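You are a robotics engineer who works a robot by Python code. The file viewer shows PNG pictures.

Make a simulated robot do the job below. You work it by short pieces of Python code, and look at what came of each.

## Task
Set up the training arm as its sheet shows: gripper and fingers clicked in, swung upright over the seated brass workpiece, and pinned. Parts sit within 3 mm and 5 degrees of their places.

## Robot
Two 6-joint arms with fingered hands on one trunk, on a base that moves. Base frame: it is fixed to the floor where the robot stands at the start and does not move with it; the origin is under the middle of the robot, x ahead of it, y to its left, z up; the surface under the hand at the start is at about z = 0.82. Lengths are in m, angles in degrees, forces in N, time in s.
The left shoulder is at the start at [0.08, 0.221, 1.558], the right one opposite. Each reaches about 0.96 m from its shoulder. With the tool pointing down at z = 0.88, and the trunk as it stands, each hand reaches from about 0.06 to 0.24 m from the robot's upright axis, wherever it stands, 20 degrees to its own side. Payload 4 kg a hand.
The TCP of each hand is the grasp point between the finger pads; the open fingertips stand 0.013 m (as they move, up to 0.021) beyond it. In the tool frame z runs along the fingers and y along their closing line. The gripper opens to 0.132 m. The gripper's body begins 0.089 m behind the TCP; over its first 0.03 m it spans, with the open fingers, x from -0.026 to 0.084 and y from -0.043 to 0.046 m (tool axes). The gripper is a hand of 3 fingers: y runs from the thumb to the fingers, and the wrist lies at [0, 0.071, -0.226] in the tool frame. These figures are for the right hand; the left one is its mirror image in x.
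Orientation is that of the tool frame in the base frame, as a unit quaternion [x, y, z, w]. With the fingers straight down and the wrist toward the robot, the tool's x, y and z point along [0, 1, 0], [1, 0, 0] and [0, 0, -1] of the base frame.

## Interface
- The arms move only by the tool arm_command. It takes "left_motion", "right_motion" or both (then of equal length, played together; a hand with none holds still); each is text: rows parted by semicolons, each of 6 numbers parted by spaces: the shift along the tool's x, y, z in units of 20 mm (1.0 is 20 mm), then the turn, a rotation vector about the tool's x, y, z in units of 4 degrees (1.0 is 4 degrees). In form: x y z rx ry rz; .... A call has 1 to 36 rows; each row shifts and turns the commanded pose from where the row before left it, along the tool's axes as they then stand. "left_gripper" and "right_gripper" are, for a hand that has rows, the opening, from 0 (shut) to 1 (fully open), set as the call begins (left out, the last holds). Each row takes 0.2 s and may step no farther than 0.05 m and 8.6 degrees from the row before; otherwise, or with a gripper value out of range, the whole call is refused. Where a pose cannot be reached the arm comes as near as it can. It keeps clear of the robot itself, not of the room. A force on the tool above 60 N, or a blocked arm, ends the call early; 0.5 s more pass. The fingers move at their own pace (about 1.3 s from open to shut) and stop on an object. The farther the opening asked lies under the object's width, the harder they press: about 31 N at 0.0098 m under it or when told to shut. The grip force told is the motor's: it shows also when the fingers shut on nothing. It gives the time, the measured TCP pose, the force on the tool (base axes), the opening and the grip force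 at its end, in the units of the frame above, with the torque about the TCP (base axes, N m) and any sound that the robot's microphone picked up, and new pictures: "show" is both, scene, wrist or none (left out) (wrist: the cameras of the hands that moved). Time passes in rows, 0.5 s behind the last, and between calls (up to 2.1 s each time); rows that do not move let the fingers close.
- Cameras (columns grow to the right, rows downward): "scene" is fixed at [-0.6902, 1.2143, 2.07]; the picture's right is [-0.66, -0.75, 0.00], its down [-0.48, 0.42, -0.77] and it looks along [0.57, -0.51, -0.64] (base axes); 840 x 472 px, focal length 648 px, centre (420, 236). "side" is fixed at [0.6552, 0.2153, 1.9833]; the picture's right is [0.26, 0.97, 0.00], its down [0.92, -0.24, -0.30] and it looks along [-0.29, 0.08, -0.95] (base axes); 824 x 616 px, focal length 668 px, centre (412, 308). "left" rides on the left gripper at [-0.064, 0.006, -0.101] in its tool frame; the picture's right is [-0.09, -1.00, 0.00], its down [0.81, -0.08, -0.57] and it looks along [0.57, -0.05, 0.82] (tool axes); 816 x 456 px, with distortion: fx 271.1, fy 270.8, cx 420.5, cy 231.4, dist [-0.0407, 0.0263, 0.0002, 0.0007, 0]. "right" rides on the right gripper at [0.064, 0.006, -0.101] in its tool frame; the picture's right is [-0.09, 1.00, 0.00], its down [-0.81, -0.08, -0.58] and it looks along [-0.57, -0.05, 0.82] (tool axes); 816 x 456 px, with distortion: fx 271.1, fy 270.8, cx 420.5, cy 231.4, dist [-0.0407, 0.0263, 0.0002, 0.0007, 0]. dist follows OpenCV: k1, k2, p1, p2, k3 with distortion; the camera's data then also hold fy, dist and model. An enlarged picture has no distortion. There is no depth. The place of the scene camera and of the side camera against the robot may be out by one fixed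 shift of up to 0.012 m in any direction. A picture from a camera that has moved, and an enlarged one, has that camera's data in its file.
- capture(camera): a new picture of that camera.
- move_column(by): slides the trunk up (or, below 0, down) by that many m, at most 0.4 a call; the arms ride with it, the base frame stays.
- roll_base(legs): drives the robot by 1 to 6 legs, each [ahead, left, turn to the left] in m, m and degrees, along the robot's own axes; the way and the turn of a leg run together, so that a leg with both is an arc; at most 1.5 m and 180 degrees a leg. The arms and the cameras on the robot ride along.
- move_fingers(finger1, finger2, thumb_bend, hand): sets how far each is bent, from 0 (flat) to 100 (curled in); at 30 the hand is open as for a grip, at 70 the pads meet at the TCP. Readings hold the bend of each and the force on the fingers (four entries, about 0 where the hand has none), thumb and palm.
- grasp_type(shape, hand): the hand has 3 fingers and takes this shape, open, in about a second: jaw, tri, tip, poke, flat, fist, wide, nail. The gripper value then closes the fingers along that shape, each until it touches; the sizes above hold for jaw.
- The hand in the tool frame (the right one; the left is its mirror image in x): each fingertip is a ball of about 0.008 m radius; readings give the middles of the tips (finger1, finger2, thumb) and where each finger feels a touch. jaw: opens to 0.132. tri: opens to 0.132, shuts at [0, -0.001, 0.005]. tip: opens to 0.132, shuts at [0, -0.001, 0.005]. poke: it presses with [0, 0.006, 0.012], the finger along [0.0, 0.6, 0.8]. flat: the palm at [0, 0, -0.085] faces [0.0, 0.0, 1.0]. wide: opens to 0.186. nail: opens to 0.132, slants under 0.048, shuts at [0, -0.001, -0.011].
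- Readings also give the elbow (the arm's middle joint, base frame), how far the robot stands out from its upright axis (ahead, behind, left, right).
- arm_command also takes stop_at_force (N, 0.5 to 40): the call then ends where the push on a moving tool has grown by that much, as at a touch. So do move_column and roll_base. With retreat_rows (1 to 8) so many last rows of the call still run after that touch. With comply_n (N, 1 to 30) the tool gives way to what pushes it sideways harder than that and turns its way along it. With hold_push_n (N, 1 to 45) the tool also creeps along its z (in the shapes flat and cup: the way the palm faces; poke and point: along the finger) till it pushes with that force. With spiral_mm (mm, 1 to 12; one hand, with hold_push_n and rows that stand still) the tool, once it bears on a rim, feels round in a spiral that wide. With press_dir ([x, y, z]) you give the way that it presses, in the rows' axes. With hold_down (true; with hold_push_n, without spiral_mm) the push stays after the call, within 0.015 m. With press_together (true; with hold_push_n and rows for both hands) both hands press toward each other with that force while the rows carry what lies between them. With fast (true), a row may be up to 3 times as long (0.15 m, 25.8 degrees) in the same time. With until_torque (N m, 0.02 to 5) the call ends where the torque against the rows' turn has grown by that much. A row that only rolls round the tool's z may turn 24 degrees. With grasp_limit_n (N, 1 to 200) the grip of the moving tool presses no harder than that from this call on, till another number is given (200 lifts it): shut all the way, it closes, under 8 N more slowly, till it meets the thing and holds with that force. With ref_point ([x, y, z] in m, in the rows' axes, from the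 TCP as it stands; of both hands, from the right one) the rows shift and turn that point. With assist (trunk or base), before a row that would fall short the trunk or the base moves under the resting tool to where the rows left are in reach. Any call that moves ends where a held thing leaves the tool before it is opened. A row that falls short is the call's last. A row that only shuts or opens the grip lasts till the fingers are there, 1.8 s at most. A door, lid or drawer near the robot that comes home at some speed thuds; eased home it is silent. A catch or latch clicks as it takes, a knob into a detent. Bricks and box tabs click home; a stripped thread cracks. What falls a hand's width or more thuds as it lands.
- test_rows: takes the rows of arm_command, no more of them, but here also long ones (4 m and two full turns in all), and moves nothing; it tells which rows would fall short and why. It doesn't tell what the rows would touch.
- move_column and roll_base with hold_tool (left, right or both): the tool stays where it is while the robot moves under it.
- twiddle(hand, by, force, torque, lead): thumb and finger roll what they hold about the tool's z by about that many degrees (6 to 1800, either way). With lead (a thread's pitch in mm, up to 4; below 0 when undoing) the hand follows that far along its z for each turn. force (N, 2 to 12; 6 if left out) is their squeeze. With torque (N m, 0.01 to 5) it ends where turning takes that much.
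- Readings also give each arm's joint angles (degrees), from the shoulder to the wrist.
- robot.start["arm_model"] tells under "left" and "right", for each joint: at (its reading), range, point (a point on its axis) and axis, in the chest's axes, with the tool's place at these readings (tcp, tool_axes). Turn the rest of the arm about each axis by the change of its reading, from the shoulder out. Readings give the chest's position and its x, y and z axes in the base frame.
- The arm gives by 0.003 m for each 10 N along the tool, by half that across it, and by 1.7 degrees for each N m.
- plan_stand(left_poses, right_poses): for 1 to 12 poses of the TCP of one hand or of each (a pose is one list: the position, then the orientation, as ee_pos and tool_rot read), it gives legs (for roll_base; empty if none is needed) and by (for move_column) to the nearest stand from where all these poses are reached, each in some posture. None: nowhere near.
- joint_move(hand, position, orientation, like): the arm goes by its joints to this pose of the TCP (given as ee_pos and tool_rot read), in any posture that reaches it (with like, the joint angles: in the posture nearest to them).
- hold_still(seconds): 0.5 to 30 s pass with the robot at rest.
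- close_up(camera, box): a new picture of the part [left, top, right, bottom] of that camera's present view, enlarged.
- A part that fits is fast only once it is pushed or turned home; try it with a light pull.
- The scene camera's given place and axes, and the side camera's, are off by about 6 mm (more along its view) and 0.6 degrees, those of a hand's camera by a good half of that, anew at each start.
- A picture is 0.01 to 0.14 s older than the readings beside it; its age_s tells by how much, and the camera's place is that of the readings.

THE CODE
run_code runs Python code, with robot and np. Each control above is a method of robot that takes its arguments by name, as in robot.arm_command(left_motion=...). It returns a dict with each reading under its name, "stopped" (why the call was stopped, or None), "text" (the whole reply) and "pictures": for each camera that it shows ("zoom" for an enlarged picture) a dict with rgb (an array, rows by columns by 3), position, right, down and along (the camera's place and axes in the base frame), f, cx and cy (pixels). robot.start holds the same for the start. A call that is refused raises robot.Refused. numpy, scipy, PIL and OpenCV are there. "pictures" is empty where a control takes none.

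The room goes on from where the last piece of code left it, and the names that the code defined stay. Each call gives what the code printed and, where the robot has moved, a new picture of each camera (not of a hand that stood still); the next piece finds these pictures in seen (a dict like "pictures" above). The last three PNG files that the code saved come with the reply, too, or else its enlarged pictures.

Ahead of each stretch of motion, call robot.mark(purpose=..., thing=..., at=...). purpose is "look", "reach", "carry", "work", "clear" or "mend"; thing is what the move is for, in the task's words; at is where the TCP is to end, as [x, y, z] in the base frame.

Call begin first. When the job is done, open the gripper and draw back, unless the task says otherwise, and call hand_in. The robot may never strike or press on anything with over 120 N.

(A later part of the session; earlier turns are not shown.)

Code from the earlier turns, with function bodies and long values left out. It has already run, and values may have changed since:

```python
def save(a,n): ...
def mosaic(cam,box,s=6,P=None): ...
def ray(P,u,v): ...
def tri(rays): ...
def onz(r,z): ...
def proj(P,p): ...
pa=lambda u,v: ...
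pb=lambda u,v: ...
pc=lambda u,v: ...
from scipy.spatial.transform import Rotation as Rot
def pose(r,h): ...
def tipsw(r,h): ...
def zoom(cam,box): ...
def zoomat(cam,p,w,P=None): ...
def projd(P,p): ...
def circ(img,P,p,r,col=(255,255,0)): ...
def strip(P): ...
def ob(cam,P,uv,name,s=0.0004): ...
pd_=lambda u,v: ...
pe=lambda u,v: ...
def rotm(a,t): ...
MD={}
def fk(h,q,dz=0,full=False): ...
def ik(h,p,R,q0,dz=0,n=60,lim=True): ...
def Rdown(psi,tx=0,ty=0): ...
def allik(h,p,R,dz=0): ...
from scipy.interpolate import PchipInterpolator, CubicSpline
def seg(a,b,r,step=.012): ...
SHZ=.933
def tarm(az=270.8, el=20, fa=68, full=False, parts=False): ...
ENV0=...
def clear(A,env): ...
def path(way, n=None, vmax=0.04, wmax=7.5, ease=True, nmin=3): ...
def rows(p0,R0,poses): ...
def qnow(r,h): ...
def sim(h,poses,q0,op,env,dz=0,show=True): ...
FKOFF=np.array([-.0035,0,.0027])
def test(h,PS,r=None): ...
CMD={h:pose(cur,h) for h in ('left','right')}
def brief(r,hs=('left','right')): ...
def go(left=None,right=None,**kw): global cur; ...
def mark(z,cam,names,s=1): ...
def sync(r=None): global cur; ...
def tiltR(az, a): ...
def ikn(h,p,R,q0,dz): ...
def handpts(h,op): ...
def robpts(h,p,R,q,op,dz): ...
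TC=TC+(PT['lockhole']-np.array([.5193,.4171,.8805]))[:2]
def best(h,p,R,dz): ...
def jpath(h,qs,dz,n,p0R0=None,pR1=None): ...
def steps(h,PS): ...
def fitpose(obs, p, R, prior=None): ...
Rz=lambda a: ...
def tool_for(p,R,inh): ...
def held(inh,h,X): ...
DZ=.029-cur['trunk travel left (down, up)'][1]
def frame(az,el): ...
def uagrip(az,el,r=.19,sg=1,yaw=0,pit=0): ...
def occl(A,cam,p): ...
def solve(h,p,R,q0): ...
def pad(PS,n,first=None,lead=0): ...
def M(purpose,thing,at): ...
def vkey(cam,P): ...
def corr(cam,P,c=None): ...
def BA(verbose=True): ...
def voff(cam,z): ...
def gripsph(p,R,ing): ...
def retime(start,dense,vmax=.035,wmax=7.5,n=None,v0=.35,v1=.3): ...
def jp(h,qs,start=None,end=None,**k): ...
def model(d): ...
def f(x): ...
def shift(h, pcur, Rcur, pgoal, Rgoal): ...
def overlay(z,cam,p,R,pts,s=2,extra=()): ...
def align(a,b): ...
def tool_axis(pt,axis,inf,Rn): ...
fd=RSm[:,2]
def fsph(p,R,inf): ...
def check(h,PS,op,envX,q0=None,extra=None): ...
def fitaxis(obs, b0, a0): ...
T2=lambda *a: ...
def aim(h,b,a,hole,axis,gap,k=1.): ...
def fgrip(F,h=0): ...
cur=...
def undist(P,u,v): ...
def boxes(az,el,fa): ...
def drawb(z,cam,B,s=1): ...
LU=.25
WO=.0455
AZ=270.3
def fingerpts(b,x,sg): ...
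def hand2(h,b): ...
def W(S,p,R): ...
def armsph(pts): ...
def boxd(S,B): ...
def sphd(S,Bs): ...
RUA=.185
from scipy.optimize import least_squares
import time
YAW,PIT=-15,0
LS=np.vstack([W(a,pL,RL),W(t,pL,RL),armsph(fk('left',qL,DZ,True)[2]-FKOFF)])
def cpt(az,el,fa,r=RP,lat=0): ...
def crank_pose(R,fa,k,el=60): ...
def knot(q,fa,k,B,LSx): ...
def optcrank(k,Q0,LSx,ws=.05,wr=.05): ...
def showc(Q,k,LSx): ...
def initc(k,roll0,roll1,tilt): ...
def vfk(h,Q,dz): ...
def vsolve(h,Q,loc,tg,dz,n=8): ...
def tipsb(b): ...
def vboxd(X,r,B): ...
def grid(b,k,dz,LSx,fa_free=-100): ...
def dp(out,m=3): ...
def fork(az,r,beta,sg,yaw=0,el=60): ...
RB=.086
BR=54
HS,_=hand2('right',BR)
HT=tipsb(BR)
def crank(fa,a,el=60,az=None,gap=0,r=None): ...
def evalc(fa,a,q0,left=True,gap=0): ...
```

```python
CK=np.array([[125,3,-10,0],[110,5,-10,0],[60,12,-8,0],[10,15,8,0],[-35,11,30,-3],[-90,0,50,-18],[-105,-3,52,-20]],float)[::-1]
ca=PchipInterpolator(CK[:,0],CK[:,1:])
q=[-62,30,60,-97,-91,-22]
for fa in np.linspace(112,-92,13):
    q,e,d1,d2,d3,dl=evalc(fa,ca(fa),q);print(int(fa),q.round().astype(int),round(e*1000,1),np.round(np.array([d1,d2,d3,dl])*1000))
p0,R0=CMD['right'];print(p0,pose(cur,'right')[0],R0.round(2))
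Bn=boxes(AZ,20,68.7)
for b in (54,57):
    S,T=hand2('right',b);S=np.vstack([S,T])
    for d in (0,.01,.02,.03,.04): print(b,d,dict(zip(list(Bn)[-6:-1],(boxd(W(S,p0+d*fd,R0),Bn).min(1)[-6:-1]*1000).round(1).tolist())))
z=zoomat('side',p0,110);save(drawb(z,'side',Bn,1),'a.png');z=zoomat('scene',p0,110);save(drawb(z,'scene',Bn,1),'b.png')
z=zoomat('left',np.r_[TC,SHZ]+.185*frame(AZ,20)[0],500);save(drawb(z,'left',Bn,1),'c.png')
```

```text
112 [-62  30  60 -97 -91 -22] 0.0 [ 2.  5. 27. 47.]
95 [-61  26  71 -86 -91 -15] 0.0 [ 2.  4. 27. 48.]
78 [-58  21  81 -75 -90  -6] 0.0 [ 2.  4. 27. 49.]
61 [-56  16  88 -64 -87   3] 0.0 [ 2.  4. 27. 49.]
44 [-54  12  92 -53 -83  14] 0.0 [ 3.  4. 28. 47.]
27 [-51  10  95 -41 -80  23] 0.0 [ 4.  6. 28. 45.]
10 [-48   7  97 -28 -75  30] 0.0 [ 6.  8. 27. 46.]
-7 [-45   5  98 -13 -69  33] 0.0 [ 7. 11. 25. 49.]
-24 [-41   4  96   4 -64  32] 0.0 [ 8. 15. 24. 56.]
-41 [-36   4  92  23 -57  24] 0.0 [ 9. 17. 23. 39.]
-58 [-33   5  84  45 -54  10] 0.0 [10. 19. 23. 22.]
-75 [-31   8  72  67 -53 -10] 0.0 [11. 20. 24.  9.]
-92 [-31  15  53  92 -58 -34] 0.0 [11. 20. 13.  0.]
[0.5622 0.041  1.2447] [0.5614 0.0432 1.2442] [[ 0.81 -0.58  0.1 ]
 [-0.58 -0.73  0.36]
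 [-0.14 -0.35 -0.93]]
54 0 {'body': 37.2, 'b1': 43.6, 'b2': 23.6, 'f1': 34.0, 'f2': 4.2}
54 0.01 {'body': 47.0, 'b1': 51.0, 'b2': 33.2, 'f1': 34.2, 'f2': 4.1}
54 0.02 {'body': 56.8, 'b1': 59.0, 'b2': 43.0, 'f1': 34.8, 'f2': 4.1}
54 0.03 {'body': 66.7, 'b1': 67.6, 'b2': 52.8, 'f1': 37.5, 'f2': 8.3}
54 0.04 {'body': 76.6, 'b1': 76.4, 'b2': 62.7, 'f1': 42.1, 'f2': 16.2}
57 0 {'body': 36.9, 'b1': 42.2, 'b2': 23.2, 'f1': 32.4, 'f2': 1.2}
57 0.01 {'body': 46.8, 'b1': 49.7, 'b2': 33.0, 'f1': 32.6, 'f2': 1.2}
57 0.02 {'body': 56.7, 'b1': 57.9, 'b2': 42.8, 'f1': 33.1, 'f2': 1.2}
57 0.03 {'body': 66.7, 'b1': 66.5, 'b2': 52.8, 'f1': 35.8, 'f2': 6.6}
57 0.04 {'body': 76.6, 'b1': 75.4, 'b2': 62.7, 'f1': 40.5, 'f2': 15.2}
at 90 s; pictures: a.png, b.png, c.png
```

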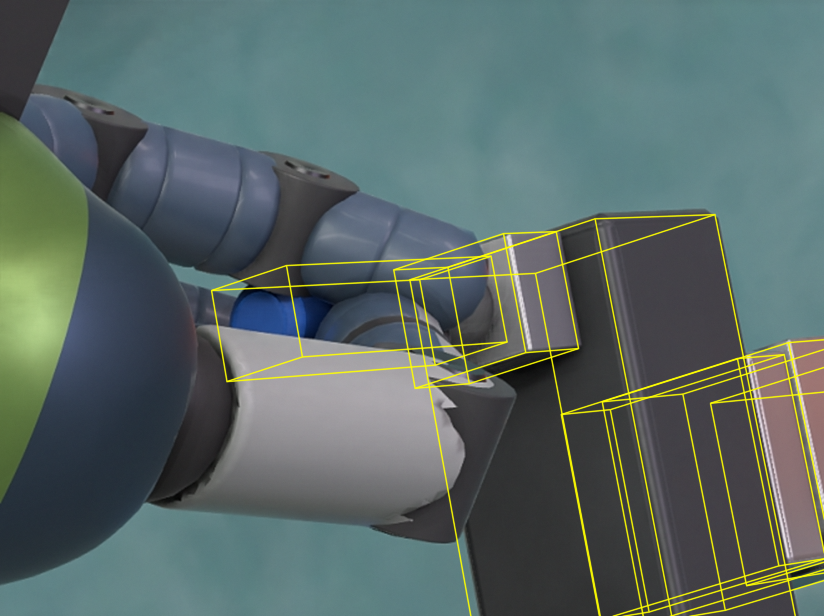

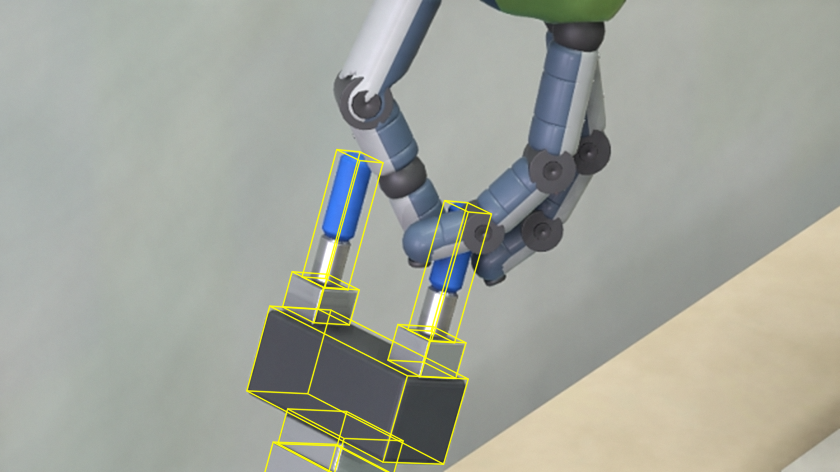

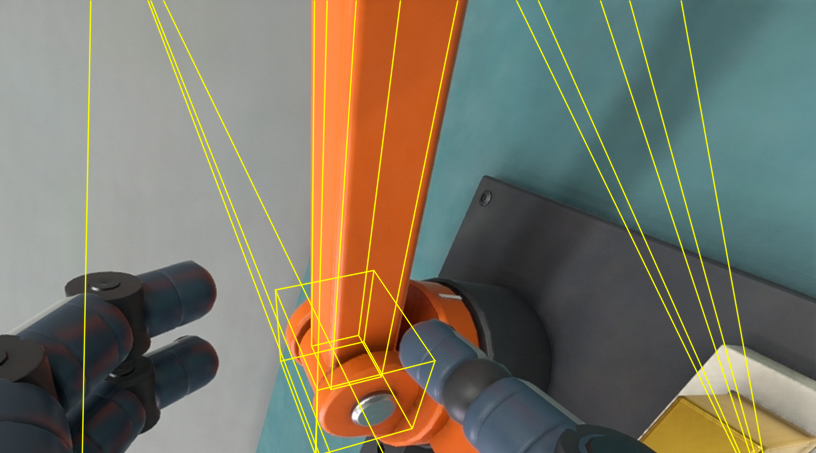

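```python
def allsph(h,p,R,q,b):
    S,T=hand2(h,b);return np.vstack([W(S,p,R),W(T,p,R),armsph(fk(h,q,DZ,True)[2]-FKOFF)])
def chk2(L,Rr,bl,br,Bf,envX=None,show=True,ql=None,qr=None):
    ql=qnow(cur,'left') if ql is None else ql;qr=qnow(cur,'right') if qr is None else qr;n=len(L or Rr);o=[]
    for i in range(n):
        a=L[i] if L else CMD['left'];b=Rr[i] if Rr else CMD['right']
        ql,e1=ik('left',a[0]+FKOFF,a[1],ql,DZ);qr,e2=ik('right',b[0]+FKOFF,b[1],qr,DZ)
        A=allsph('left',*a,ql,bl[i] if np.ndim(bl) else bl);C=allsph('right',*b,qr,br[i] if np.ndim(br) else br);B=Bf(i) if callable(Bf) else Bf
        ev=min(min(clear(A,envX).values()),min(clear(C,envX).values())) if envX else 1
        o.append((ql,qr))
        if show: print(i,'L',ql.round().astype(int),'R',qr.round().astype(int),'ik',round(max(e1,e2)*1000),'L-arm',round(boxd(A,B).min()*1000),'R-arm',round(boxd(C,B).min()*1000),'L-R',round(sphd(A,C).min()*1000),'env',round(ev*1000))
    return o
ENV={k:ENV0[k] for k in ('sheet','lock','pinb')};ENV['brass']=seg([.4201,.2824,.85],[.4201,.2824,.866],.028)
p0,R0=CMD['right'];pm=pose(cur,'right')[0]+np.array([.0003,.001,-.0004])
pw,Rw=crank(112,ca(112),gap=.012);pw=pw-[.066,0,0]
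qw=solve('right',pw,Rw,[-62,30,60,-97,-91,-22]);p1=pm+fd*.042;q1=solve('right',p1,R0,qnow(cur,'right'));print(q1.round(),qw.round(),pw)
qm=q1+.33*(qw-q1)+[4,-8,4,0,0,0]
dense=[(pm+fd*.042*s,R0) for s in np.linspace(.05,1,20)]+jpath('right',[q1,qm,qw],DZ,150,p0R0=(p1,R0),pR1=(pw,Rw))
PR=[(pm,R0)]*4+retime((pm,R0),dense,vmax=.028,wmax=7.8,v0=.3)
pg,Rg=uagrip(AZ,20,RUA,1,YAW,PIT);pp=pg-Rg[:,2]*.055
PLm=path([CMD['left'],(pp+[-.005,.008,0],Rg),(pg,Rg)],vmax=.022,wmax=6)
PL=[CMD['left']]*(len(PR)-len(PLm))+PLm
print(len(PR),len(PLm),steps('right',PR),steps('left',PL))
o=chk2(PL,PR,54,54,Bn,ENV)
print(robot.test_rows(left_motion=rows(*CMD['left'],PL),right_motion=rows(*CMD['right'],PR))['text'])
```

```text
[-16.  21. 116.  37. -85. 161.] [-69.  27.  65. -97. -98. -24.] [0.5155 0.2542 1.2298]
47 11 (np.float64(0.019322336385228275), np.float64(7.553295370757918)) (np.float64(0.020999142312801655), np.float64(5.729630721343738))
0 L [ 12 -25 108  10 -55   0] R [-18  18 113  36 -79 158] ik 0 L-arm 46 R-arm 3 L-R 254 env 63
1 L [ 12 -25 108  10 -55   0] R [-18  18 113  36 -79 158] ik 0 L-arm 46 R-arm 3 L-R 254 env 63
2 L [ 12 -25 108  10 -55   0] R [-18  18 113  36 -79 158] ik 0 L-arm 46 R-arm 3 L-R 254 env 63
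3 L [ 12 -25 108  10 -55   0] R [-18  18 113  36 -79 158] ik 0 L-arm 46 R-arm 3 L-R 254 env 63
4 L [ 12 -25 108  10 -55   0] R [-17  18 113  36 -80 159] ik 0 L-arm 46 R-arm 3 L-R 260 env 63
5 L [ 12 -25 108  10 -55   0] R [-16  20 115  37 -83 160] ik 0 L-arm 46 R-arm 6 L-R 276 env 63
6 L [ 12 -25 108  10 -55   0] R [-16  21 115  35 -85 159] ik 0 L-arm 46 R-arm 10 L-R 286 env 63
7 L [ 12 -25 108  10 -55   0] R [-17  20 114  32 -86 154] ik 0 L-arm 46 R-arm 11 L-R 285 env 63
8 L [ 12 -25 108  10 -55   0] R [-18  19 114  29 -86 150] ik 0 L-arm 46 R-arm 6 L-R 286 env 63
9 L [ 12 -25 108  10 -55   0] R [-19  18 113  25 -86 145] ik 0 L-arm 46 R-arm 0 L-R 289 env 63
10 L [ 12 -25 108  10 -55   0] R [-20  18 112  22 -87 140] ik 0 L-arm 46 R-arm -3 L-R 287 env 63
11 L [ 12 -25 108  10 -55   0] R [-21  17 111  18 -87 136] ik 0 L-arm 46 R-arm -3 L-R 287 env 63
12 L [ 12 -25 108  10 -55   0] R [-22  17 110  15 -87 131] ik 0 L-arm 46 R-arm 0 L-R 284 env 63
13 L [ 12 -25 108  10 -55   0] R [-23  16 109  11 -88 126] ik 0 L-arm 46 R-arm 3 L-R 281 env 63
14 L [ 12 -25 108  10 -55   0] R [-24  16 108   7 -88 120] ik 0 L-arm 46 R-arm -1 L-R 276 env 63
15 L [ 12 -25 108  10 -55   0] R [-25  15 106   4 -88 115] ik 0 L-arm 46 R-arm -11 L-R 270 env 63
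16 L [ 12 -25 108  10 -55   0] R [-27  15 105   0 -89 110] ik 0 L-arm 46 R-arm -20 L-R 262 env 63
17 L [ 12 -25 108  10 -55   0] R [-28  15 104  -4 -89 105] ik 0 L-arm 46 R-arm -27 L-R 254 env 63
18 L [ 12 -25 108  10 -55   0] R [-29  15 103  -8 -89  99] ik 0 L-arm 46 R-arm -31 L-R 246 env 63
19 L [ 12 -25 108  10 -55   0] R [-31  15 101 -12 -90  94] ik 0 L-arm 46 R-arm -32 L-R 239 env 63
20 L [ 12 -25 108  10 -55   0] R [-32  15 100 -15 -90  89] ik 0 L-arm 46 R-arm -32 L-R 232 env 63
21 L [ 12 -25 108  10 -55   0] R [-33  15  99 -19 -90  84] ik 0 L-arm 46 R-arm -31 L-R 225 env 63
22 L [ 12 -25 108  10 -55   0] R [-35  15  97 -23 -91  79] ik 0 L-arm 46 R-arm -30 L-R 218 env 63
23 L [ 12 -25 108  10 -55   0] R [-36  15  96 -26 -91  74] ik 0 L-arm 46 R-arm -28 L-R 211 env 63
24 L [ 12 -25 108  10 -55   0] R [-38  15  95 -30 -91  69] ik 0 L-arm 46 R-arm -25 L-R 202 env 63
25 L [ 12 -25 108  10 -55   0] R [-39  16  93 -33 -92  64] ik 0 L-arm 46 R-arm -22 L-R 191 env 63
26 L [ 12 -25 108  10 -55   0] R [-40  16  92 -37 -92  59] ik 0 L-arm 46 R-arm -21 L-R 178 env 63
27 L [ 12 -25 108  10 -55   0] R [-42  16  91 -40 -92  55] ik 0 L-arm 46 R-arm -18 L-R 164 env 63
28 L [ 12 -25 108  10 -55   0] R [-43  16  89 -43 -93  50] ik 0 L-arm 46 R-arm -14 L-R 151 env 63
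29 L [ 12 -25 108  10 -55   0] R [-44  17  88 -47 -93  46] ik 0 L-arm 46 R-arm -10 L-R 138 env 63
30 L [ 12 -25 108  10 -55   0] R [-46  17  87 -50 -93  41] ik 0 L-arm 46 R-arm -16 L-R 125 env 63
31 L [ 12 -25 108  10 -55   0] R [-47  17  85 -53 -94  37] ik 0 L-arm 46 R-arm -17 L-R 112 env 63
32 L [ 12 -25 108  10 -55   0] R [-49  18  84 -56 -94  33] ik 0 L-arm 46 R-arm -21 L-R 99 env 63
33 L [ 12 -25 108  10 -55   0] R [-50  18  83 -59 -94  28] ik 0 L-arm 46 R-arm -24 L-R 86 env 63
34 L [ 12 -25 108  10 -55   0] R [-52  19  81 -63 -94  24] ik 0 L-arm 46 R-arm -19 L-R 73 env 63
35 L [ 12 -25 108  10 -55   0] R [-53  19  80 -66 -95  20] ik 0 L-arm 46 R-arm -9 L-R 61 env 63
36 L [ 12 -26 107  12 -52  -2] R [-54  20  78 -69 -95  15] ik 0 L-arm 45 R-arm 3 L-R 55 env 62
37 L [ 13 -26 105  17 -48  -8] R [-56  20  77 -72 -95  11] ik 0 L-arm 44 R-arm 15 L-R 58 env 62
38 L [ 14 -26 103  26 -44 -18] R [-57  21  76 -75 -96   7] ik 0 L-arm 42 R-arm 28 L-R 66 env 62
39 L [ 15 -26  99  36 -41 -31] R [-59  22  74 -78 -96   2] ik 0 L-arm 40 R-arm 43 L-R 74 env 63
40 L [ 17 -26  96  48 -39 -44] R [-61  23  73 -81 -96  -2] ik 0 L-arm 38 R-arm 58 L-R 84 env 65
41 L [ 18 -24  91  59 -39 -58] R [-62  23  71 -85 -97  -6] ik 0 L-arm 37 R-arm 75 L-R 87 env 69
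42 L [ 17 -23  87  69 -40 -70] R [-64  24  69 -88 -97 -11] ik 0 L-arm 37 R-arm 93 L-R 91 env 72
43 L [ 13 -21  85  71 -37 -69] R [-65  25  68 -91 -97 -15] ik 0 L-arm 23 R-arm 111 L-R 88 env 69
44 L [ 10 -19  84  68 -35 -64] R [-67  26  66 -94 -97 -20] ik 0 L-arm 12 R-arm 130 L-R 72 env 68
45 L [  9 -17  83  66 -34 -61] R [-68  27  65 -96 -98 -23] ik 0 L-arm 12 R-arm 144 L-R 60 env 69
46 L [  8 -16  83  66 -33 -60] R [-69  27  65 -97 -98 -24] ik 0 L-arm 12 R-arm 150 L-R 54 env 70
Traceback (most recent call last):
  File "code80", line 26, in <module>
    print(robot.test_rows(left_motion=rows(*CMD['left'],PL),right_motion=rows(*CMD['right'],PR))['text'])
          ~~~~~~~~~~~~~~~^^^^^^^^^^^^^^^^^^^^^^^^^^^^^^^^^^^^^^^^^^^^^^^^^^^^^^^^^^^^^^^^^^^^^^^
Refused: the rows must be a list of 1 to 36 entries
at 90 s; pictures: none, as the robot has not moved
```

```python
print('direct',np.degrees(Rot.from_matrix(Rw@R0.T).magnitude()))
def opttransit(h,qa,qb,b,Bs,Obs,n=6,need=.025,Q0=None,dz=None,ws=1.,ramp=True,wj=.35):
    dz=DZ if dz is None else dz;S,T=hand2(h,b);SS=np.vstack([S,T]);rg=MD[h]['rg'];m=4*(n+1)+1;s=np.linspace(0,1,m);kn=np.linspace(0,1,n+2)
    from scipy.interpolate import CubicSpline
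    def dn(x): return CubicSpline(kn,np.vstack([qa,x.reshape(-1,6),qb]),bc_type='natural')
    def cl(Q):
        p,R,pts,_=vfk(h,Q,dz);X=np.einsum('nij,mj->nmi',R,SS[:,:3])+p[:,None]
        A=np.concatenate([X,pts[:,2,None]+np.linspace(0,1,10)[None,:,None]*(pts[:,4]-pts[:,2])[:,None]],1);rA=np.r_[SS[:,3],np.full(10,.047)]
        d=np.ones(A.shape[:2])
        for B in Bs:
            for c,Rb,hh in B.values():
                e=np.abs((A-c)@Rb)-hh;d=np.minimum(d,np.sqrt((np.maximum(e,0)**2).sum(-1))+np.minimum(e.max(-1),0)-rA)
        if Obs is not None: d=np.minimum(d,(np.linalg.norm(A[:,:,None]-Obs[None,None,:,:3],axis=-1)-Obs[:,3]).min(-1)-rA)
        return p,R,np.minimum(d,A[...,2]-rA-.821).min(1)
    d0=cl(np.array([qa,qb],float))[2];nd=np.minimum(need,np.minimum(d0[0]+s*.25,d0[1]+(1-s)*.25))
    def res(x):
        Q=dn(x)(s);p,R,d=cl(Q);rr=Rot.from_matrix(R);dr=np.degrees((rr[1:]*rr[:-1].inv()).as_rotvec());dp_=np.diff(p,axis=0)*270
        lim=np.maximum(0,np.abs(Q-rg.mean(1))-((rg[:,1]-rg[:,0])/2-9))
        return np.r_[dr.ravel(),dp_.ravel()*ws,wj*np.diff(Q,axis=0).ravel(),2*np.diff(dp_,axis=0).ravel(),np.maximum(0,nd-d)*3000,lim.ravel()*3,np.maximum(0,Q[:,4]+25)*2,np.maximum(0,35-Q[:,2])]
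    x0=(np.linspace(qa,qb,n+2)[1:-1] if Q0 is None else np.array(Q0,float)).ravel()
    r=least_squares(res,x0,max_nfev=40,x_scale=10.);f=dn(r.x);Q=f(s);p,R,d=cl(Q);rr=Rot.from_matrix(R)
    print('cost',round(r.cost),'rot',np.degrees((rr[1:]*rr[:-1].inv()).magnitude()).sum().round(),'len',np.linalg.norm(np.diff(p,axis=0),axis=1).sum().round(3),'clear',(d[::2]*1000).round().astype(int).tolist())
    for i in range(0,m,4): print('  ',Q[i].round().astype(int),p[i].round(3),R[i][:,2].round(2))
    return f(np.linspace(0,1,40))
t0=time.time()
Bs=[Bn]+[{k:v for k,v in boxes(AZ,el,el+48.7).items() if k in('body','f2','b2','boss','wr')} for el in (30,40,50,60)]
p1=pm+fd*.045;q1=solve('right',p1,R0,qnow(cur,'right'))
Q0=np.linspace(q1,qw,8)[1:-1]+np.outer([.6,1,1,.8,.5,.2],[0,-8,20,0,0,0])
QT=opttransit('right',q1,qw,54,Bs,LS[::2],Q0=Q0,need=.028);print(time.time()-t0)
```

```text
direct 116.413243999208
cost 1755 rot 266.0 len 0.46 clear [19, 34, 49, 41, 30, 28, 28, 29, 28, 29, 28, 37, 36, 30, 26]
   [-16  21 116  37 -86 161] [0.562 0.029 1.286] [ 0.1   0.36 -0.93]
   [ -30   36  110   11 -103  145] [0.585 0.055 1.344] [ 0.27 -0.12 -0.95]
   [ -46   39  102  -19 -106  119] [0.581 0.09  1.379] [ 0.54 -0.51 -0.67]
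   [ -55   39   94  -43 -106   89] [0.573 0.122 1.413] [ 0.75 -0.62 -0.21]
   [ -63   34   91  -62 -106   57] [0.543 0.165 1.424] [ 0.9  -0.41  0.15]
   [ -68   27   87  -79 -106   30] [0.505 0.197 1.377] [ 0.96 -0.13  0.26]
   [ -70   22   78  -89 -105    5] [0.49  0.221 1.285] [0.99 0.08 0.12]
   [-69  27  65 -97 -98 -24] [0.515 0.254 1.23 ] [ 0.98  0.14 -0.14]
18.231701374053955
at 90 s; pictures: none, as the robot has not moved
```

```python
Bs=[Bn,{k:v for k,v in boxes(AZ,60,108.7).items() if k in('body','f2','b2','boss','wr','fa')},{k:v for k,v in boxes(AZ,50,98.7).items() if k in('body','f2','b2','boss')}]
Q0=np.linspace(q1,qw,8)[1:-1]+np.outer([.6,1,1,.9,.6,.3],[-10,-12,30,0,0,0])
QT2=opttransit('right',q1,qw,54,Bs,LS[::2],Q0=Q0,need=.028,ws=1.3)
```

```text
cost 1522 rot 259.0 len 0.27 clear [19, 35, 44, 38, 34, 38, 49, 60, 53, 33, 28, 29, 28, 28, 26]
   [-16  21 116  37 -86 161] [0.562 0.029 1.286] [ 0.1   0.36 -0.93]
   [ -27   25  119   22 -103  140] [0.538 0.038 1.302] [ 0.26 -0.02 -0.96]
   [ -44   23  114   -4 -106  113] [0.528 0.068 1.28 ] [ 0.56 -0.35 -0.75]
   [ -55   21  106  -25 -106   87] [0.519 0.096 1.265] [ 0.79 -0.44 -0.43]
   [ -62   18   97  -45 -106   61] [0.508 0.125 1.254] [ 0.94 -0.32 -0.12]
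   [ -66   18   89  -64 -106   34] [0.5   0.16  1.246] [ 1.   -0.1   0.02]
   [ -68   21   78  -81 -105    3] [0.504 0.204 1.242] [ 1.    0.06 -0.03]
   [-69  27  65 -97 -98 -24] [0.515 0.254 1.23 ] [ 0.98  0.14 -0.14]
at 90 s; pictures: none, as the robot has not moved
```

```python
PLa=path([CMD['left'],(pp+[-.005,.008,0],Rg),(pg,Rg)],vmax=.022,wmax=6)
PRa=[(pm,R0)]*5+[(pm+fd*.045*s,R0) for s in (.1,.35,.65,.9,1)];PRa=pad(PRa,len(PLa))
o=chk2(PLa,PRa,54,54,Bn,ENV,show=False)
print(robot.test_rows(left_motion=rows(*CMD['left'],PLa),right_motion=rows(*CMD['right'],PRa))['text'])
PRb=retime((p1,R0),jpath('right',QT2,DZ,150,p0R0=(p1,R0),pR1=(pw,Rw)),vmax=.03,wmax=8.2);n=len(PRb);print(n)
v=np.r_[np.zeros(n-18),.3,.7,np.ones(14),.7,.3];els=20+34*np.cumsum(v)/v.sum()
PLb=[uagrip(AZ,e,RUA,1,YAW,PIT) for e in els]
chk2(PLb,PRb,61.5,54,lambda i:boxes(AZ,els[i],els[i]+48.7),ENV,ql=o[-1][0],qr=o[-1][1]);
```

```text
every row is in reach
left fingertips at the last pose, as now bent (base frame): [[0.532, 0.176, 1.033], [0.538, 0.198, 1.026], [0.535, 0.163, 0.964]]
right fingertips at the last pose, as now bent (base frame): [[0.552, -0.001, 1.266], [0.55, 0.034, 1.284], [0.559, 0.025, 1.285]]
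35
0 L [  8 -16  83  66 -33 -60] R [-16  22 116  36 -87 160] ik 0 L-arm 0 R-arm 22 L-R 276 env 70
1 L [  8 -16  83  66 -33 -60] R [-18  22 117  34 -90 157] ik 0 L-arm 0 R-arm 27 L-R 279 env 70
2 L [  8 -16  83  66 -33 -60] R [-20  24 118  31 -95 152] ik 0 L-arm 0 R-arm 35 L-R 278 env 70
3 L [  8 -16  83  66 -33 -60] R [-23  25 119  28 -99 147] ik 0 L-arm 0 R-arm 41 L-R 277 env 70
4 L [  8 -16  83  66 -33 -60] R [ -26   25  119   24 -102  142] ik 0 L-arm 0 R-arm 43 L-R 273 env 70
5 L [  8 -16  83  66 -33 -60] R [ -30   25  119   19 -104  136] ik 0 L-arm 0 R-arm 43 L-R 266 env 70
6 L [  8 -16  83  66 -33 -60] R [ -33   25  118   13 -105  130] ik 0 L-arm 0 R-arm 40 L-R 256 env 70
7 L [  8 -16  83  66 -33 -60] R [ -37   25  117    8 -106  125] ik 0 L-arm 0 R-arm 37 L-R 246 env 70
8 L [  8 -16  83  66 -33 -60] R [ -40   24  116    2 -106  119] ik 0 L-arm 0 R-arm 34 L-R 237 env 70
9 L [  8 -16  83  66 -33 -60] R [ -43   23  115   -3 -106  113] ik 0 L-arm 0 R-arm 34 L-R 227 env 70
10 L [  8 -16  83  66 -33 -60] R [ -46   23  113   -8 -106  108] ik 0 L-arm 0 R-arm 34 L-R 218 env 70
11 L [  8 -16  83  66 -33 -60] R [ -49   22  111  -13 -106  102] ik 0 L-arm 0 R-arm 36 L-R 208 env 70
12 L [  8 -16  83  66 -33 -60] R [ -51   22  110  -18 -106   97] ik 0 L-arm 0 R-arm 40 L-R 197 env 70
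13 L [  8 -16  83  66 -33 -60] R [ -53   21  108  -22 -106   91] ik 0 L-arm 0 R-arm 44 L-R 186 env 70
14 L [  8 -16  83  66 -33 -60] R [ -55   21  106  -26 -106   86] ik 0 L-arm 0 R-arm 50 L-R 176 env 70
15 L [  8 -16  83  66 -33 -60] R [ -57   20  104  -31 -106   80] ik 0 L-arm 0 R-arm 57 L-R 166 env 70
16 L [  8 -16  83  66 -33 -60] R [ -58   19  102  -35 -106   75] ik 0 L-arm 0 R-arm 60 L-R 157 env 70
17 L [  8 -16  83  66 -34 -60] R [ -60   19  100  -39 -106   70] ik 0 L-arm 0 R-arm 58 L-R 149 env 71
18 L [  9 -16  84  67 -35 -60] R [ -61   18   98  -43 -106   64] ik 0 L-arm 0 R-arm 52 L-R 142 env 73
19 L [ 10 -16  84  68 -37 -60] R [ -63   18   97  -47 -106   59] ik 0 L-arm 0 R-arm 45 L-R 136 env 77
20 L [ 11 -17  85  70 -39 -59] R [ -64   18   95  -51 -106   53] ik 0 L-arm 0 R-arm 39 L-R 130 env 80
21 L [ 12 -17  86  71 -41 -59] R [ -65   17   93  -55 -106   48] ik 0 L-arm 0 R-arm 35 L-R 120 env 83
22 L [ 13 -17  86  72 -43 -58] R [ -65   17   91  -59 -106   42] ik 0 L-arm 0 R-arm 32 L-R 109 env 86
23 L [ 14 -17  87  73 -45 -58] R [ -66   17   89  -63 -106   36] ik 0 L-arm 0 R-arm 31 L-R 100 env 90
24 L [ 15 -17  87  74 -47 -57] R [ -67   18   87  -66 -106   29] ik 0 L-arm 0 R-arm 31 L-R 90 env 93
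25 L [ 17 -17  88  75 -49 -56] R [ -67   18   85  -70 -106   23] ik 0 L-arm 0 R-arm 31 L-R 81 env 96
26 L [ 18 -17  88  76 -51 -56] R [ -68   19   83  -74 -106   17] ik 0 L-arm 0 R-arm 31 L-R 73 env 99
27 L [ 19 -17  88  78 -53 -55] R [ -68   20   81  -77 -106   10] ik 0 L-arm 0 R-arm 31 L-R 66 env 102
28 L [ 20 -16  88  79 -55 -54] R [ -68   21   79  -81 -105    4] ik 0 L-arm 0 R-arm 31 L-R 56 env 105
29 L [ 21 -16  89  80 -57 -53] R [ -68   22   76  -84 -104   -2] ik 0 L-arm 0 R-arm 31 L-R 46 env 108
30 L [ 22 -16  89  81 -58 -52] R [ -68   23   73  -88 -103   -8] ik 0 L-arm 0 R-arm 32 L-R 38 env 111
31 L [ 23 -16  89  82 -60 -51] R [ -69   25   70  -91 -101  -13] ik 0 L-arm 0 R-arm 33 L-R 30 env 114
32 L [ 24 -16  89  83 -62 -50] R [ -69   26   68  -94 -100  -19] ik 0 L-arm 0 R-arm 32 L-R 25 env 117
33 L [ 25 -15  89  84 -63 -50] R [-69  27  66 -96 -98 -22] ik 0 L-arm 0 R-arm 29 L-R 22 env 118
34 L [ 26 -15  89  84 -64 -49] R [-69  27  65 -97 -98 -24] ik 0 L-arm 0 R-arm 29 L-R 21 env 119
at 90 s; pictures: scene, side
```

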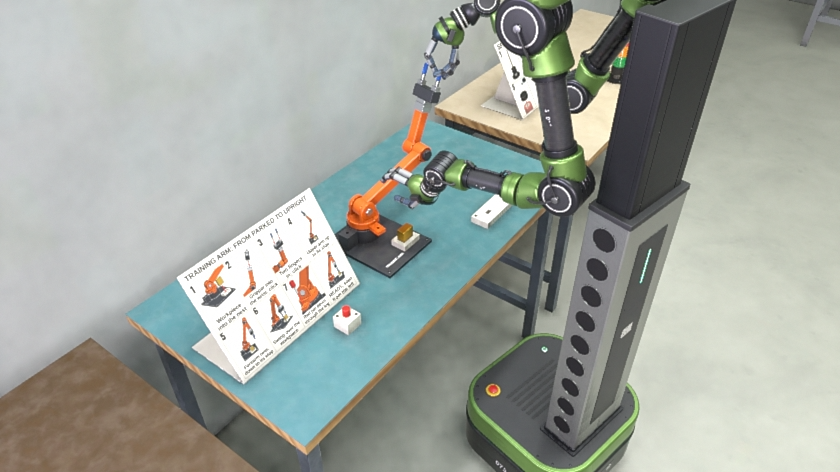

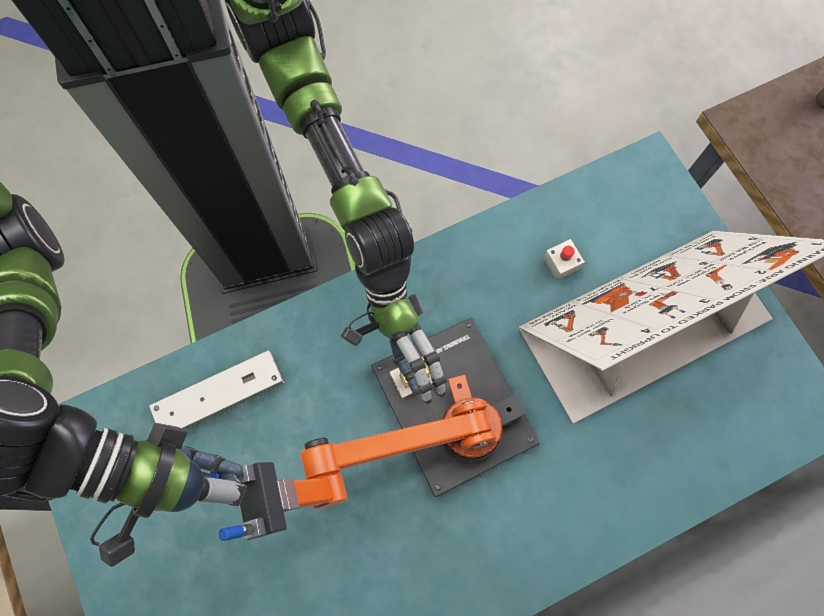

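```python
CK=np.array([[125,14,-13,-10],[110,14,-12,-8],[60,15,-8,-3],[10,15,8,0],[-35,11,30,-3],[-90,0,50,-18],[-105,-3,52,-20]],float)[::-1]
ca=PchipInterpolator(CK[:,0],CK[:,1:])
pw,Rw=crank(112,ca(112),gap=.012);pw=pw-[.062,0,-.008];qw=solve('right',pw,Rw,[-66,30,60,-95,-95,-35])
print(qw.round(),sphd(allsph('right',pw,Rw,qw,54),LS).min(),boxd(allsph('right',pw,Rw,qw,54),boxes(AZ,60,108.7)).min(1).round(3))
M('reach','upper arm',pg)
r=go(left=PLa,right=PRa,right_gripper=.40,grasp_limit_n=200,show='both')
print(r['left_fingertips'],r['right_fingertips'],r['right_bend'])
z=zoomat('side',np.array([.56,.14,1.1]),260);save(drawb(z,'side',Bn,1),'a.png');z=zoomat('scene',np.array([.55,.12,1.12]),220);save(drawb(z,'scene',Bn,1.3),'b.png')
```

```text
[-68.  28.  69. -94. -95. -40.] 0.045692265505945295 [0.066 0.049 0.068 0.027 0.025 0.041 0.043 0.101 0.076 0.113 0.089 0.244]
t 93.0 stopped None trunk [-0.837, 0.003]
left [0.5298 0.1773 0.9963] err mm [-1.2  1.7  0.4] deg [ 0.12 -0.11  0.02] F [0.1, -0.1, -0.2] T [-0.02, 0.01, 0.03] op 0.0528 grip 0.1 q [8.1, -16.0, 0.0, 82.7, 66.1, -33.3, -60.8]
right [0.5608 0.0284 1.2853] err mm [-1.3 -0.5 -0.8] deg [ 0.14 -0.06  0.19] F [0.4, 0.0, 0.7] T [0.01, -0.01, -0.02] op 0.0531 grip 0.2 q [-15.4, 20.8, 0.0, 116.1, 37.5, -85.3, 160.7]
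  > left joints allow a turn about the tool's z of: [20.0, -150.0]
  > right joints allow a turn about the tool's z of: [10.0, -60.0]
[[-0.0116, 0.036, 0.0052], [0.0119, 0.0349, 0.0053], [-0.0001, -0.0349, 0.0043]] [[0.0115, 0.0351, 0.0053], [-0.0117, 0.0343, 0.0053], [-0.0002, -0.0351, 0.0042]] [54.0, 54.0, 54.0]
at 93 s; pictures: scene, right, left, side, a.png, b.png
```

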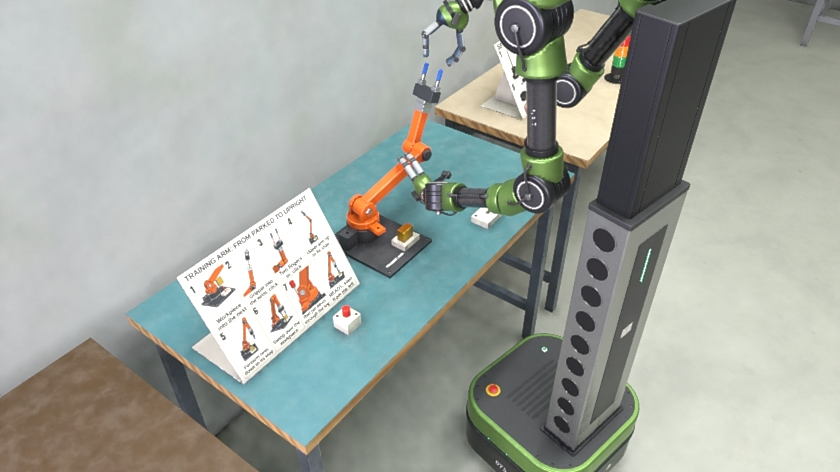

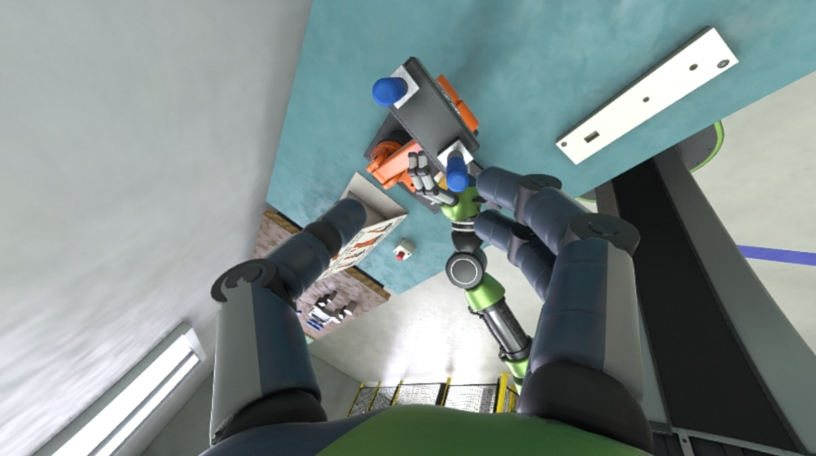

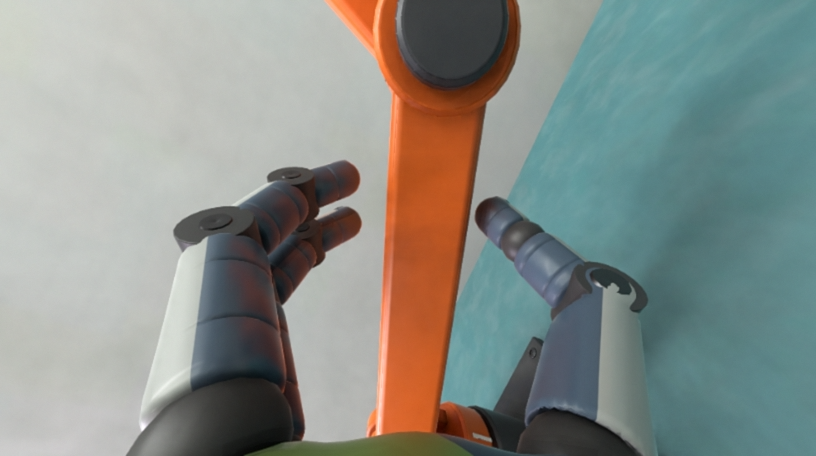

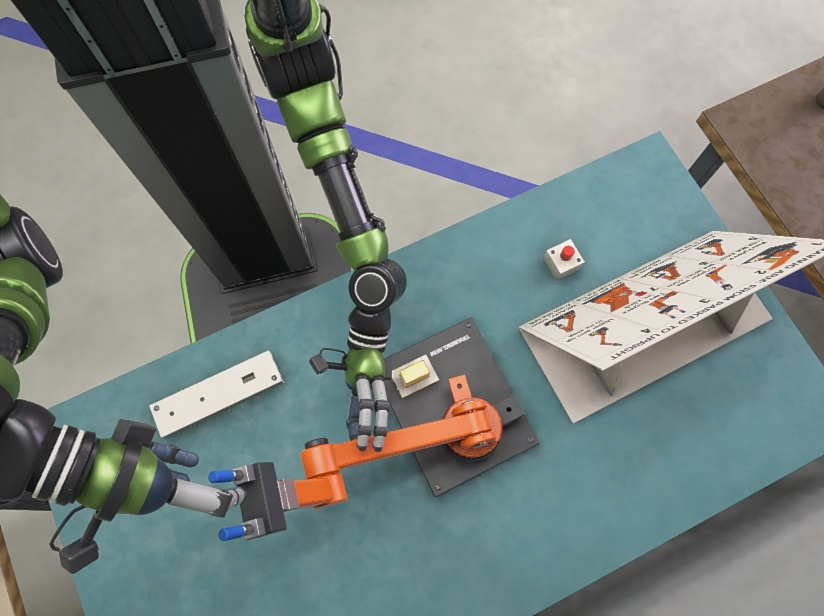

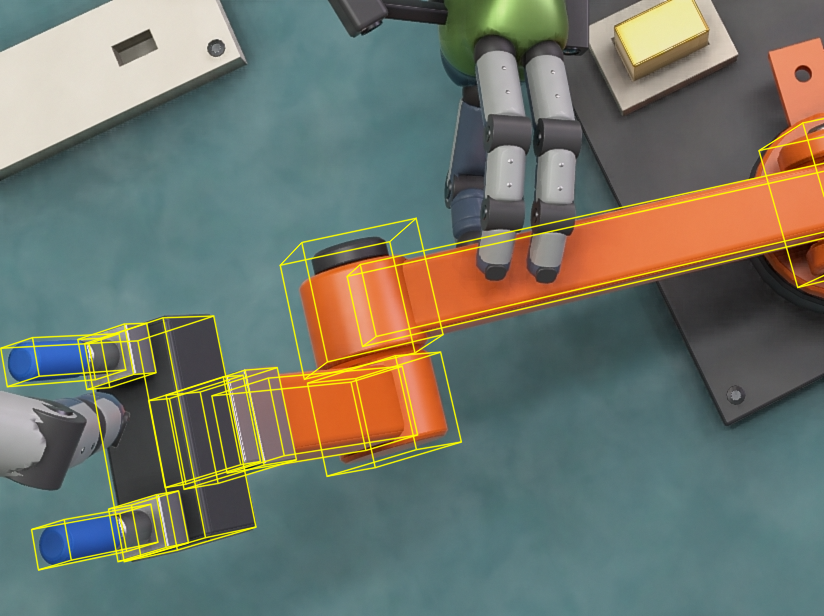

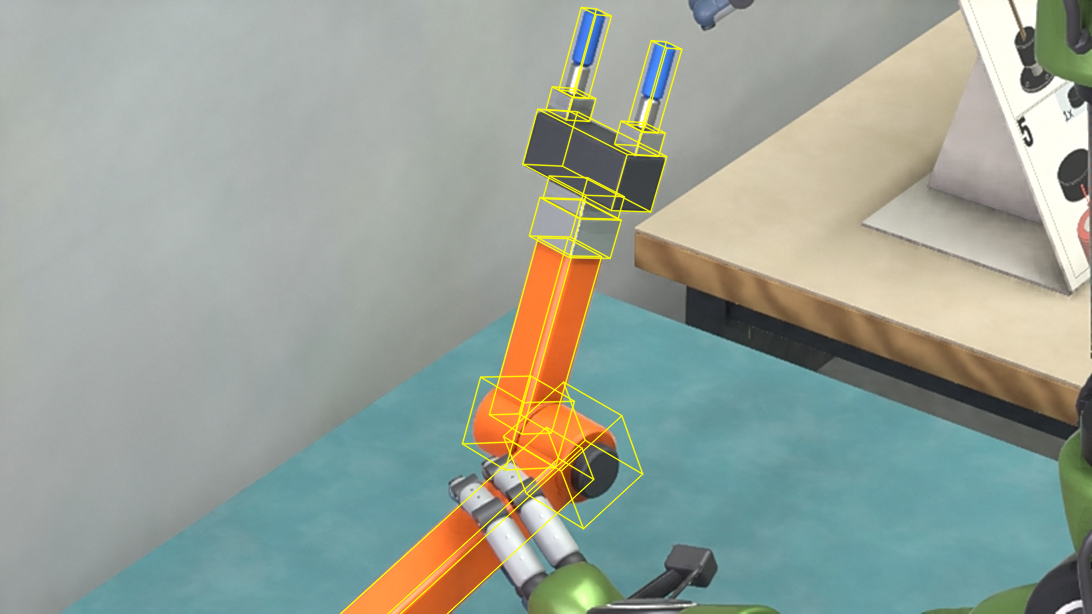

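```python
QT3=opttransit('right',q1,qw,54,Bs,LS[::2],Q0=QT2[np.round(np.linspace(0,39,8)[1:-1]).astype(int)]+np.outer(np.linspace(0,1,8)[1:-1],[0,0,0,0,0,-15]),need=.028,ws=1.3)
PRb=retime(CMD['right'],jpath('right',QT3,DZ,150,p0R0=CMD['right'],pR1=(pw,Rw)),vmax=.03,wmax=8.3);n=len(PRb);print(n,steps('right',PRb))
v=np.r_[np.zeros(n-22),.3,.7,np.ones(18),.7,.3];els=20+34*np.cumsum(v)/v.sum()
PLb=[uagrip(AZ,e,RUA,1,YAW,PIT) for e in els]
chk2(PLb,PRb,61.5,54,lambda i:boxes(AZ,els[i],els[i]+48.7),ENV);
if n<=36: print(robot.test_rows(left_motion=rows(*CMD['left'],PLb),right_motion=rows(*CMD['right'],PRb))['text'])
```

```text
cost 1614 rot 266.0 len 0.28 clear [19, 35, 42, 34, 28, 34, 48, 58, 38, 30, 28, 28, 30, 31, 10]
   [-16  21 116  37 -86 161] [0.562 0.029 1.286] [ 0.1   0.36 -0.93]
   [ -27   25  119   23 -103  138] [0.538 0.04  1.3  ] [ 0.28 -0.02 -0.96]
   [ -44   23  114   -3 -106  109] [0.528 0.074 1.274] [ 0.58 -0.34 -0.74]
   [ -55   20  105  -24 -106   81] [0.522 0.104 1.252] [ 0.82 -0.39 -0.43]
   [ -61   18   96  -44 -106   54] [0.513 0.134 1.235] [ 0.96 -0.25 -0.16]
   [ -66   18   87  -63 -106   24] [0.506 0.167 1.224] [ 1.   -0.03 -0.08]
   [ -67   22   78  -80 -104   -9] [0.512 0.211 1.229] [ 0.98  0.09 -0.17]
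   [-68  28  69 -94 -95 -40] [0.522 0.258 1.241] [ 0.95  0.11 -0.3 ]
36 (np.float64(0.010796682641520481), np.float64(8.00916209564396))
0 L [  8 -16  83  66 -33 -60] R [-16  22 116  36 -87 160] ik 0 L-arm 0 R-arm 21 L-R 276 env 70
1 L [  8 -16  83  66 -33 -60] R [-18  22 117  35 -90 156] ik 0 L-arm 0 R-arm 27 L-R 278 env 70
2 L [  8 -16  83  66 -33 -60] R [-20  24 118  32 -95 152] ik 0 L-arm 0 R-arm 33 L-R 278 env 70
3 L [  8 -16  83  66 -33 -60] R [-23  24 119  29 -98 147] ik 0 L-arm 0 R-arm 39 L-R 276 env 70
4 L [  8 -16  83  66 -33 -60] R [ -26   25  119   25 -102  141] ik 0 L-arm 0 R-arm 42 L-R 272 env 70
5 L [  8 -16  83  66 -33 -60] R [ -29   25  119   21 -104  135] ik 0 L-arm 0 R-arm 41 L-R 265 env 70
6 L [  8 -16  83  66 -33 -60] R [ -32   25  118   16 -105  130] ik 0 L-arm 0 R-arm 38 L-R 255 env 70
7 L [  8 -16  83  66 -33 -60] R [ -36   25  117   11 -106  124] ik 0 L-arm 0 R-arm 34 L-R 245 env 70
8 L [  8 -16  83  66 -33 -60] R [ -39   24  116    5 -106  118] ik 0 L-arm 0 R-arm 30 L-R 234 env 70
9 L [  8 -16  83  66 -33 -60] R [ -42   23  115    0 -106  112] ik 0 L-arm 0 R-arm 28 L-R 223 env 70
10 L [  8 -16  83  66 -33 -60] R [ -45   23  113   -5 -106  107] ik 0 L-arm 0 R-arm 28 L-R 214 env 70
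11 L [  8 -16  83  66 -33 -60] R [ -47   22  111   -9 -106  101] ik 0 L-arm 0 R-arm 30 L-R 203 env 70
12 L [  8 -16  83  66 -33 -60] R [ -50   21  110  -14 -106   95] ik 0 L-arm 0 R-arm 33 L-R 192 env 70
13 L [  8 -16  83  66 -33 -60] R [ -52   21  108  -18 -106   90] ik 0 L-arm 0 R-arm 38 L-R 183 env 70
14 L [  8 -16  83  66 -34 -60] R [ -54   20  106  -22 -106   84] ik 0 L-arm 0 R-arm 40 L-R 173 env 71
15 L [  9 -16  84  67 -35 -60] R [ -55   20  104  -26 -106   79] ik 0 L-arm 0 R-arm 39 L-R 163 env 73
16 L [ 10 -16  84  68 -37 -60] R [ -57   19  102  -30 -106   73] ik 0 L-arm 0 R-arm 36 L-R 152 env 75
17 L [ 10 -16  85  69 -38 -59] R [ -58   19  100  -34 -106   68] ik 0 L-arm 0 R-arm 33 L-R 144 env 78
18 L [ 11 -17  85  70 -40 -59] R [ -60   19   98  -38 -106   62] ik 0 L-arm 0 R-arm 28 L-R 136 env 81
19 L [ 12 -17  86  71 -41 -59] R [ -61   18   97  -42 -106   57] ik 0 L-arm 0 R-arm 26 L-R 127 env 83
20 L [ 13 -17  86  72 -43 -58] R [ -62   18   95  -46 -106   51] ik 0 L-arm 0 R-arm 27 L-R 118 env 86
21 L [ 14 -17  87  73 -44 -58] R [ -63   18   93  -50 -106   45] ik 0 L-arm 0 R-arm 27 L-R 111 env 88
22 L [ 15 -17  87  74 -46 -57] R [ -64   17   92  -54 -106   39] ik 0 L-arm 0 R-arm 26 L-R 107 env 91
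23 L [ 16 -17  87  74 -47 -57] R [ -65   17   90  -58 -106   33] ik 0 L-arm 0 R-arm 28 L-R 100 env 93
24 L [ 17 -17  88  75 -49 -56] R [ -65   18   88  -61 -106   27] ik 0 L-arm 0 R-arm 30 L-R 88 env 96
25 L [ 17 -17  88  76 -51 -56] R [ -66   18   86  -65 -106   20] ik 0 L-arm 0 R-arm 33 L-R 75 env 98
26 L [ 18 -17  88  77 -52 -55] R [ -66   19   84  -69 -106   14] ik 0 L-arm 0 R-arm 35 L-R 64 env 101
27 L [ 19 -16  88  78 -54 -55] R [ -67   20   82  -72 -106    7] ik 0 L-arm 0 R-arm 36 L-R 56 env 103
28 L [ 20 -16  88  79 -55 -54] R [ -67   21   81  -76 -105    0] ik 0 L-arm 0 R-arm 39 L-R 50 env 106
29 L [ 21 -16  89  80 -57 -53] R [ -67   22   79  -79 -105   -7] ik 0 L-arm 0 R-arm 37 L-R 46 env 108
30 L [ 22 -16  89  81 -58 -52] R [ -67   23   77  -82 -103  -14] ik 0 L-arm 0 R-arm 33 L-R 44 env 110
31 L [ 23 -16  89  81 -59 -52] R [ -67   25   75  -86 -102  -20] ik 0 L-arm 0 R-arm 30 L-R 44 env 113
32 L [ 24 -16  89  82 -61 -51] R [ -68   26   73  -88 -100  -27] ik 0 L-arm 0 R-arm 26 L-R 45 env 115
33 L [ 25 -16  89  83 -62 -50] R [-68  27  71 -91 -98 -34] ik 0 L-arm 0 R-arm 23 L-R 49 env 117
34 L [ 25 -15  89  84 -63 -50] R [-68  28  70 -93 -96 -38] ik 0 L-arm 0 R-arm 21 L-R 53 env 119
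35 L [ 26 -15  89  84 -64 -49] R [-68  28  69 -94 -95 -40] ik 0 L-arm 0 R-arm 20 L-R 54 env 119
every row is in reach
left fingertips at the last pose, as now bent (base frame): [[0.532, 0.262, 1.114], [0.538, 0.276, 1.095], [0.535, 0.212, 1.063]]
right fingertips at the last pose, as now bent (base frame): [[0.514, 0.282, 1.214], [0.519, 0.293, 1.235], [0.532, 0.227, 1.255]]
at 93 s; pictures: scene, side
```

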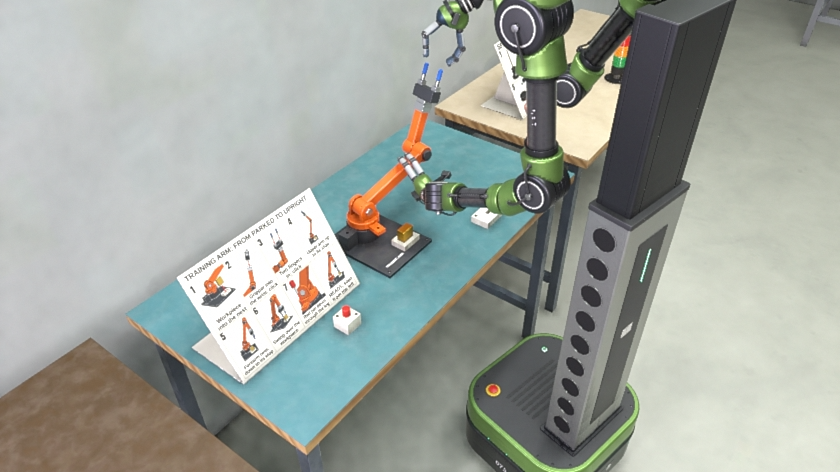

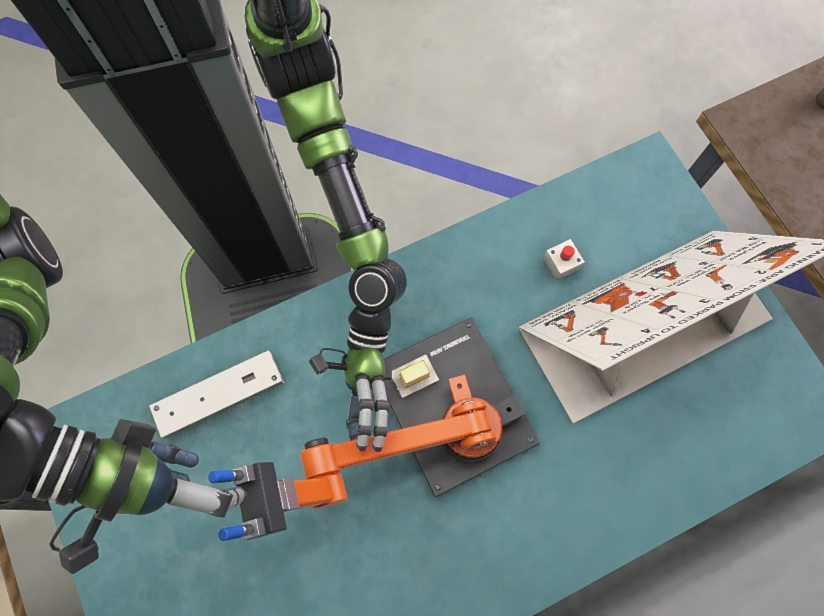

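```python
PRb2=[(p-np.array([.006,0,0])*np.clip((i-18)/12,0,1),R) for i,(p,R) in enumerate(PRb)]
M('work','upper arm',PLb[-1][0])
r=go(left=PLb,right=PRb2,left_gripper=0.,show='both')
print(r['left_fingertips'],r['left_bend'],r['left_finger forces'],r.get('left_touch'))
B=boxes(AZ,53,53+48.7)
z=zoomat('side',np.array([.56,.25,1.15]),300);save(drawb(z,'side',B,1.3),'a.png');z=zoomat('scene',np.array([.55,.25,1.1]),330);save(drawb(z,'scene',B,1.5),'b.png')
```

```text
t 101.1 stopped None trunk [-0.837, 0.003]
left [0.5294 0.2364 1.0761] err mm [-1.2 -3.9 -5.6] deg [ 0.72  0.29 -0.62] F [-0.6, -12.8, -11.0] T [0.3, 0.06, -0.06] op 0.034 grip 30.7 q [25.4, -15.1, 0.0, 87.7, 83.7, -63.8, -50.4]
right [0.5119 0.2555 1.2409] err mm [-3.9 -2.2 -0.1] deg [0.21 0.03 0.36] F [-0.2, -1.1, 0.7] T [0.02, 0.02, 0.02] op 0.0531 grip 0.2 q [-68.7, 27.2, 0.0, 70.7, -94.1, -95.9, -40.3]
  > left joints allow a turn about the tool's z of: [70.0, -120.0]
  > right joints allow a turn about the tool's z of: [220.0, -110.0]
[[-0.0121, 0.0138, 0.0032], [0.0116, 0.0152, 0.004], [0.0003, -0.0319, 0.0023]] [67.0, 66.0, 55.0] [10.4, 11.3, 0.1, 0.0, 38.4, 0.1] [[-0.0111, 0.0085, 0.0043], [0.0125, 0.0101, 0.0043], [0.0, -0.0259, 0.0026]]
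at 101 s; pictures: scene, right, left, side, a.png, b.png
```

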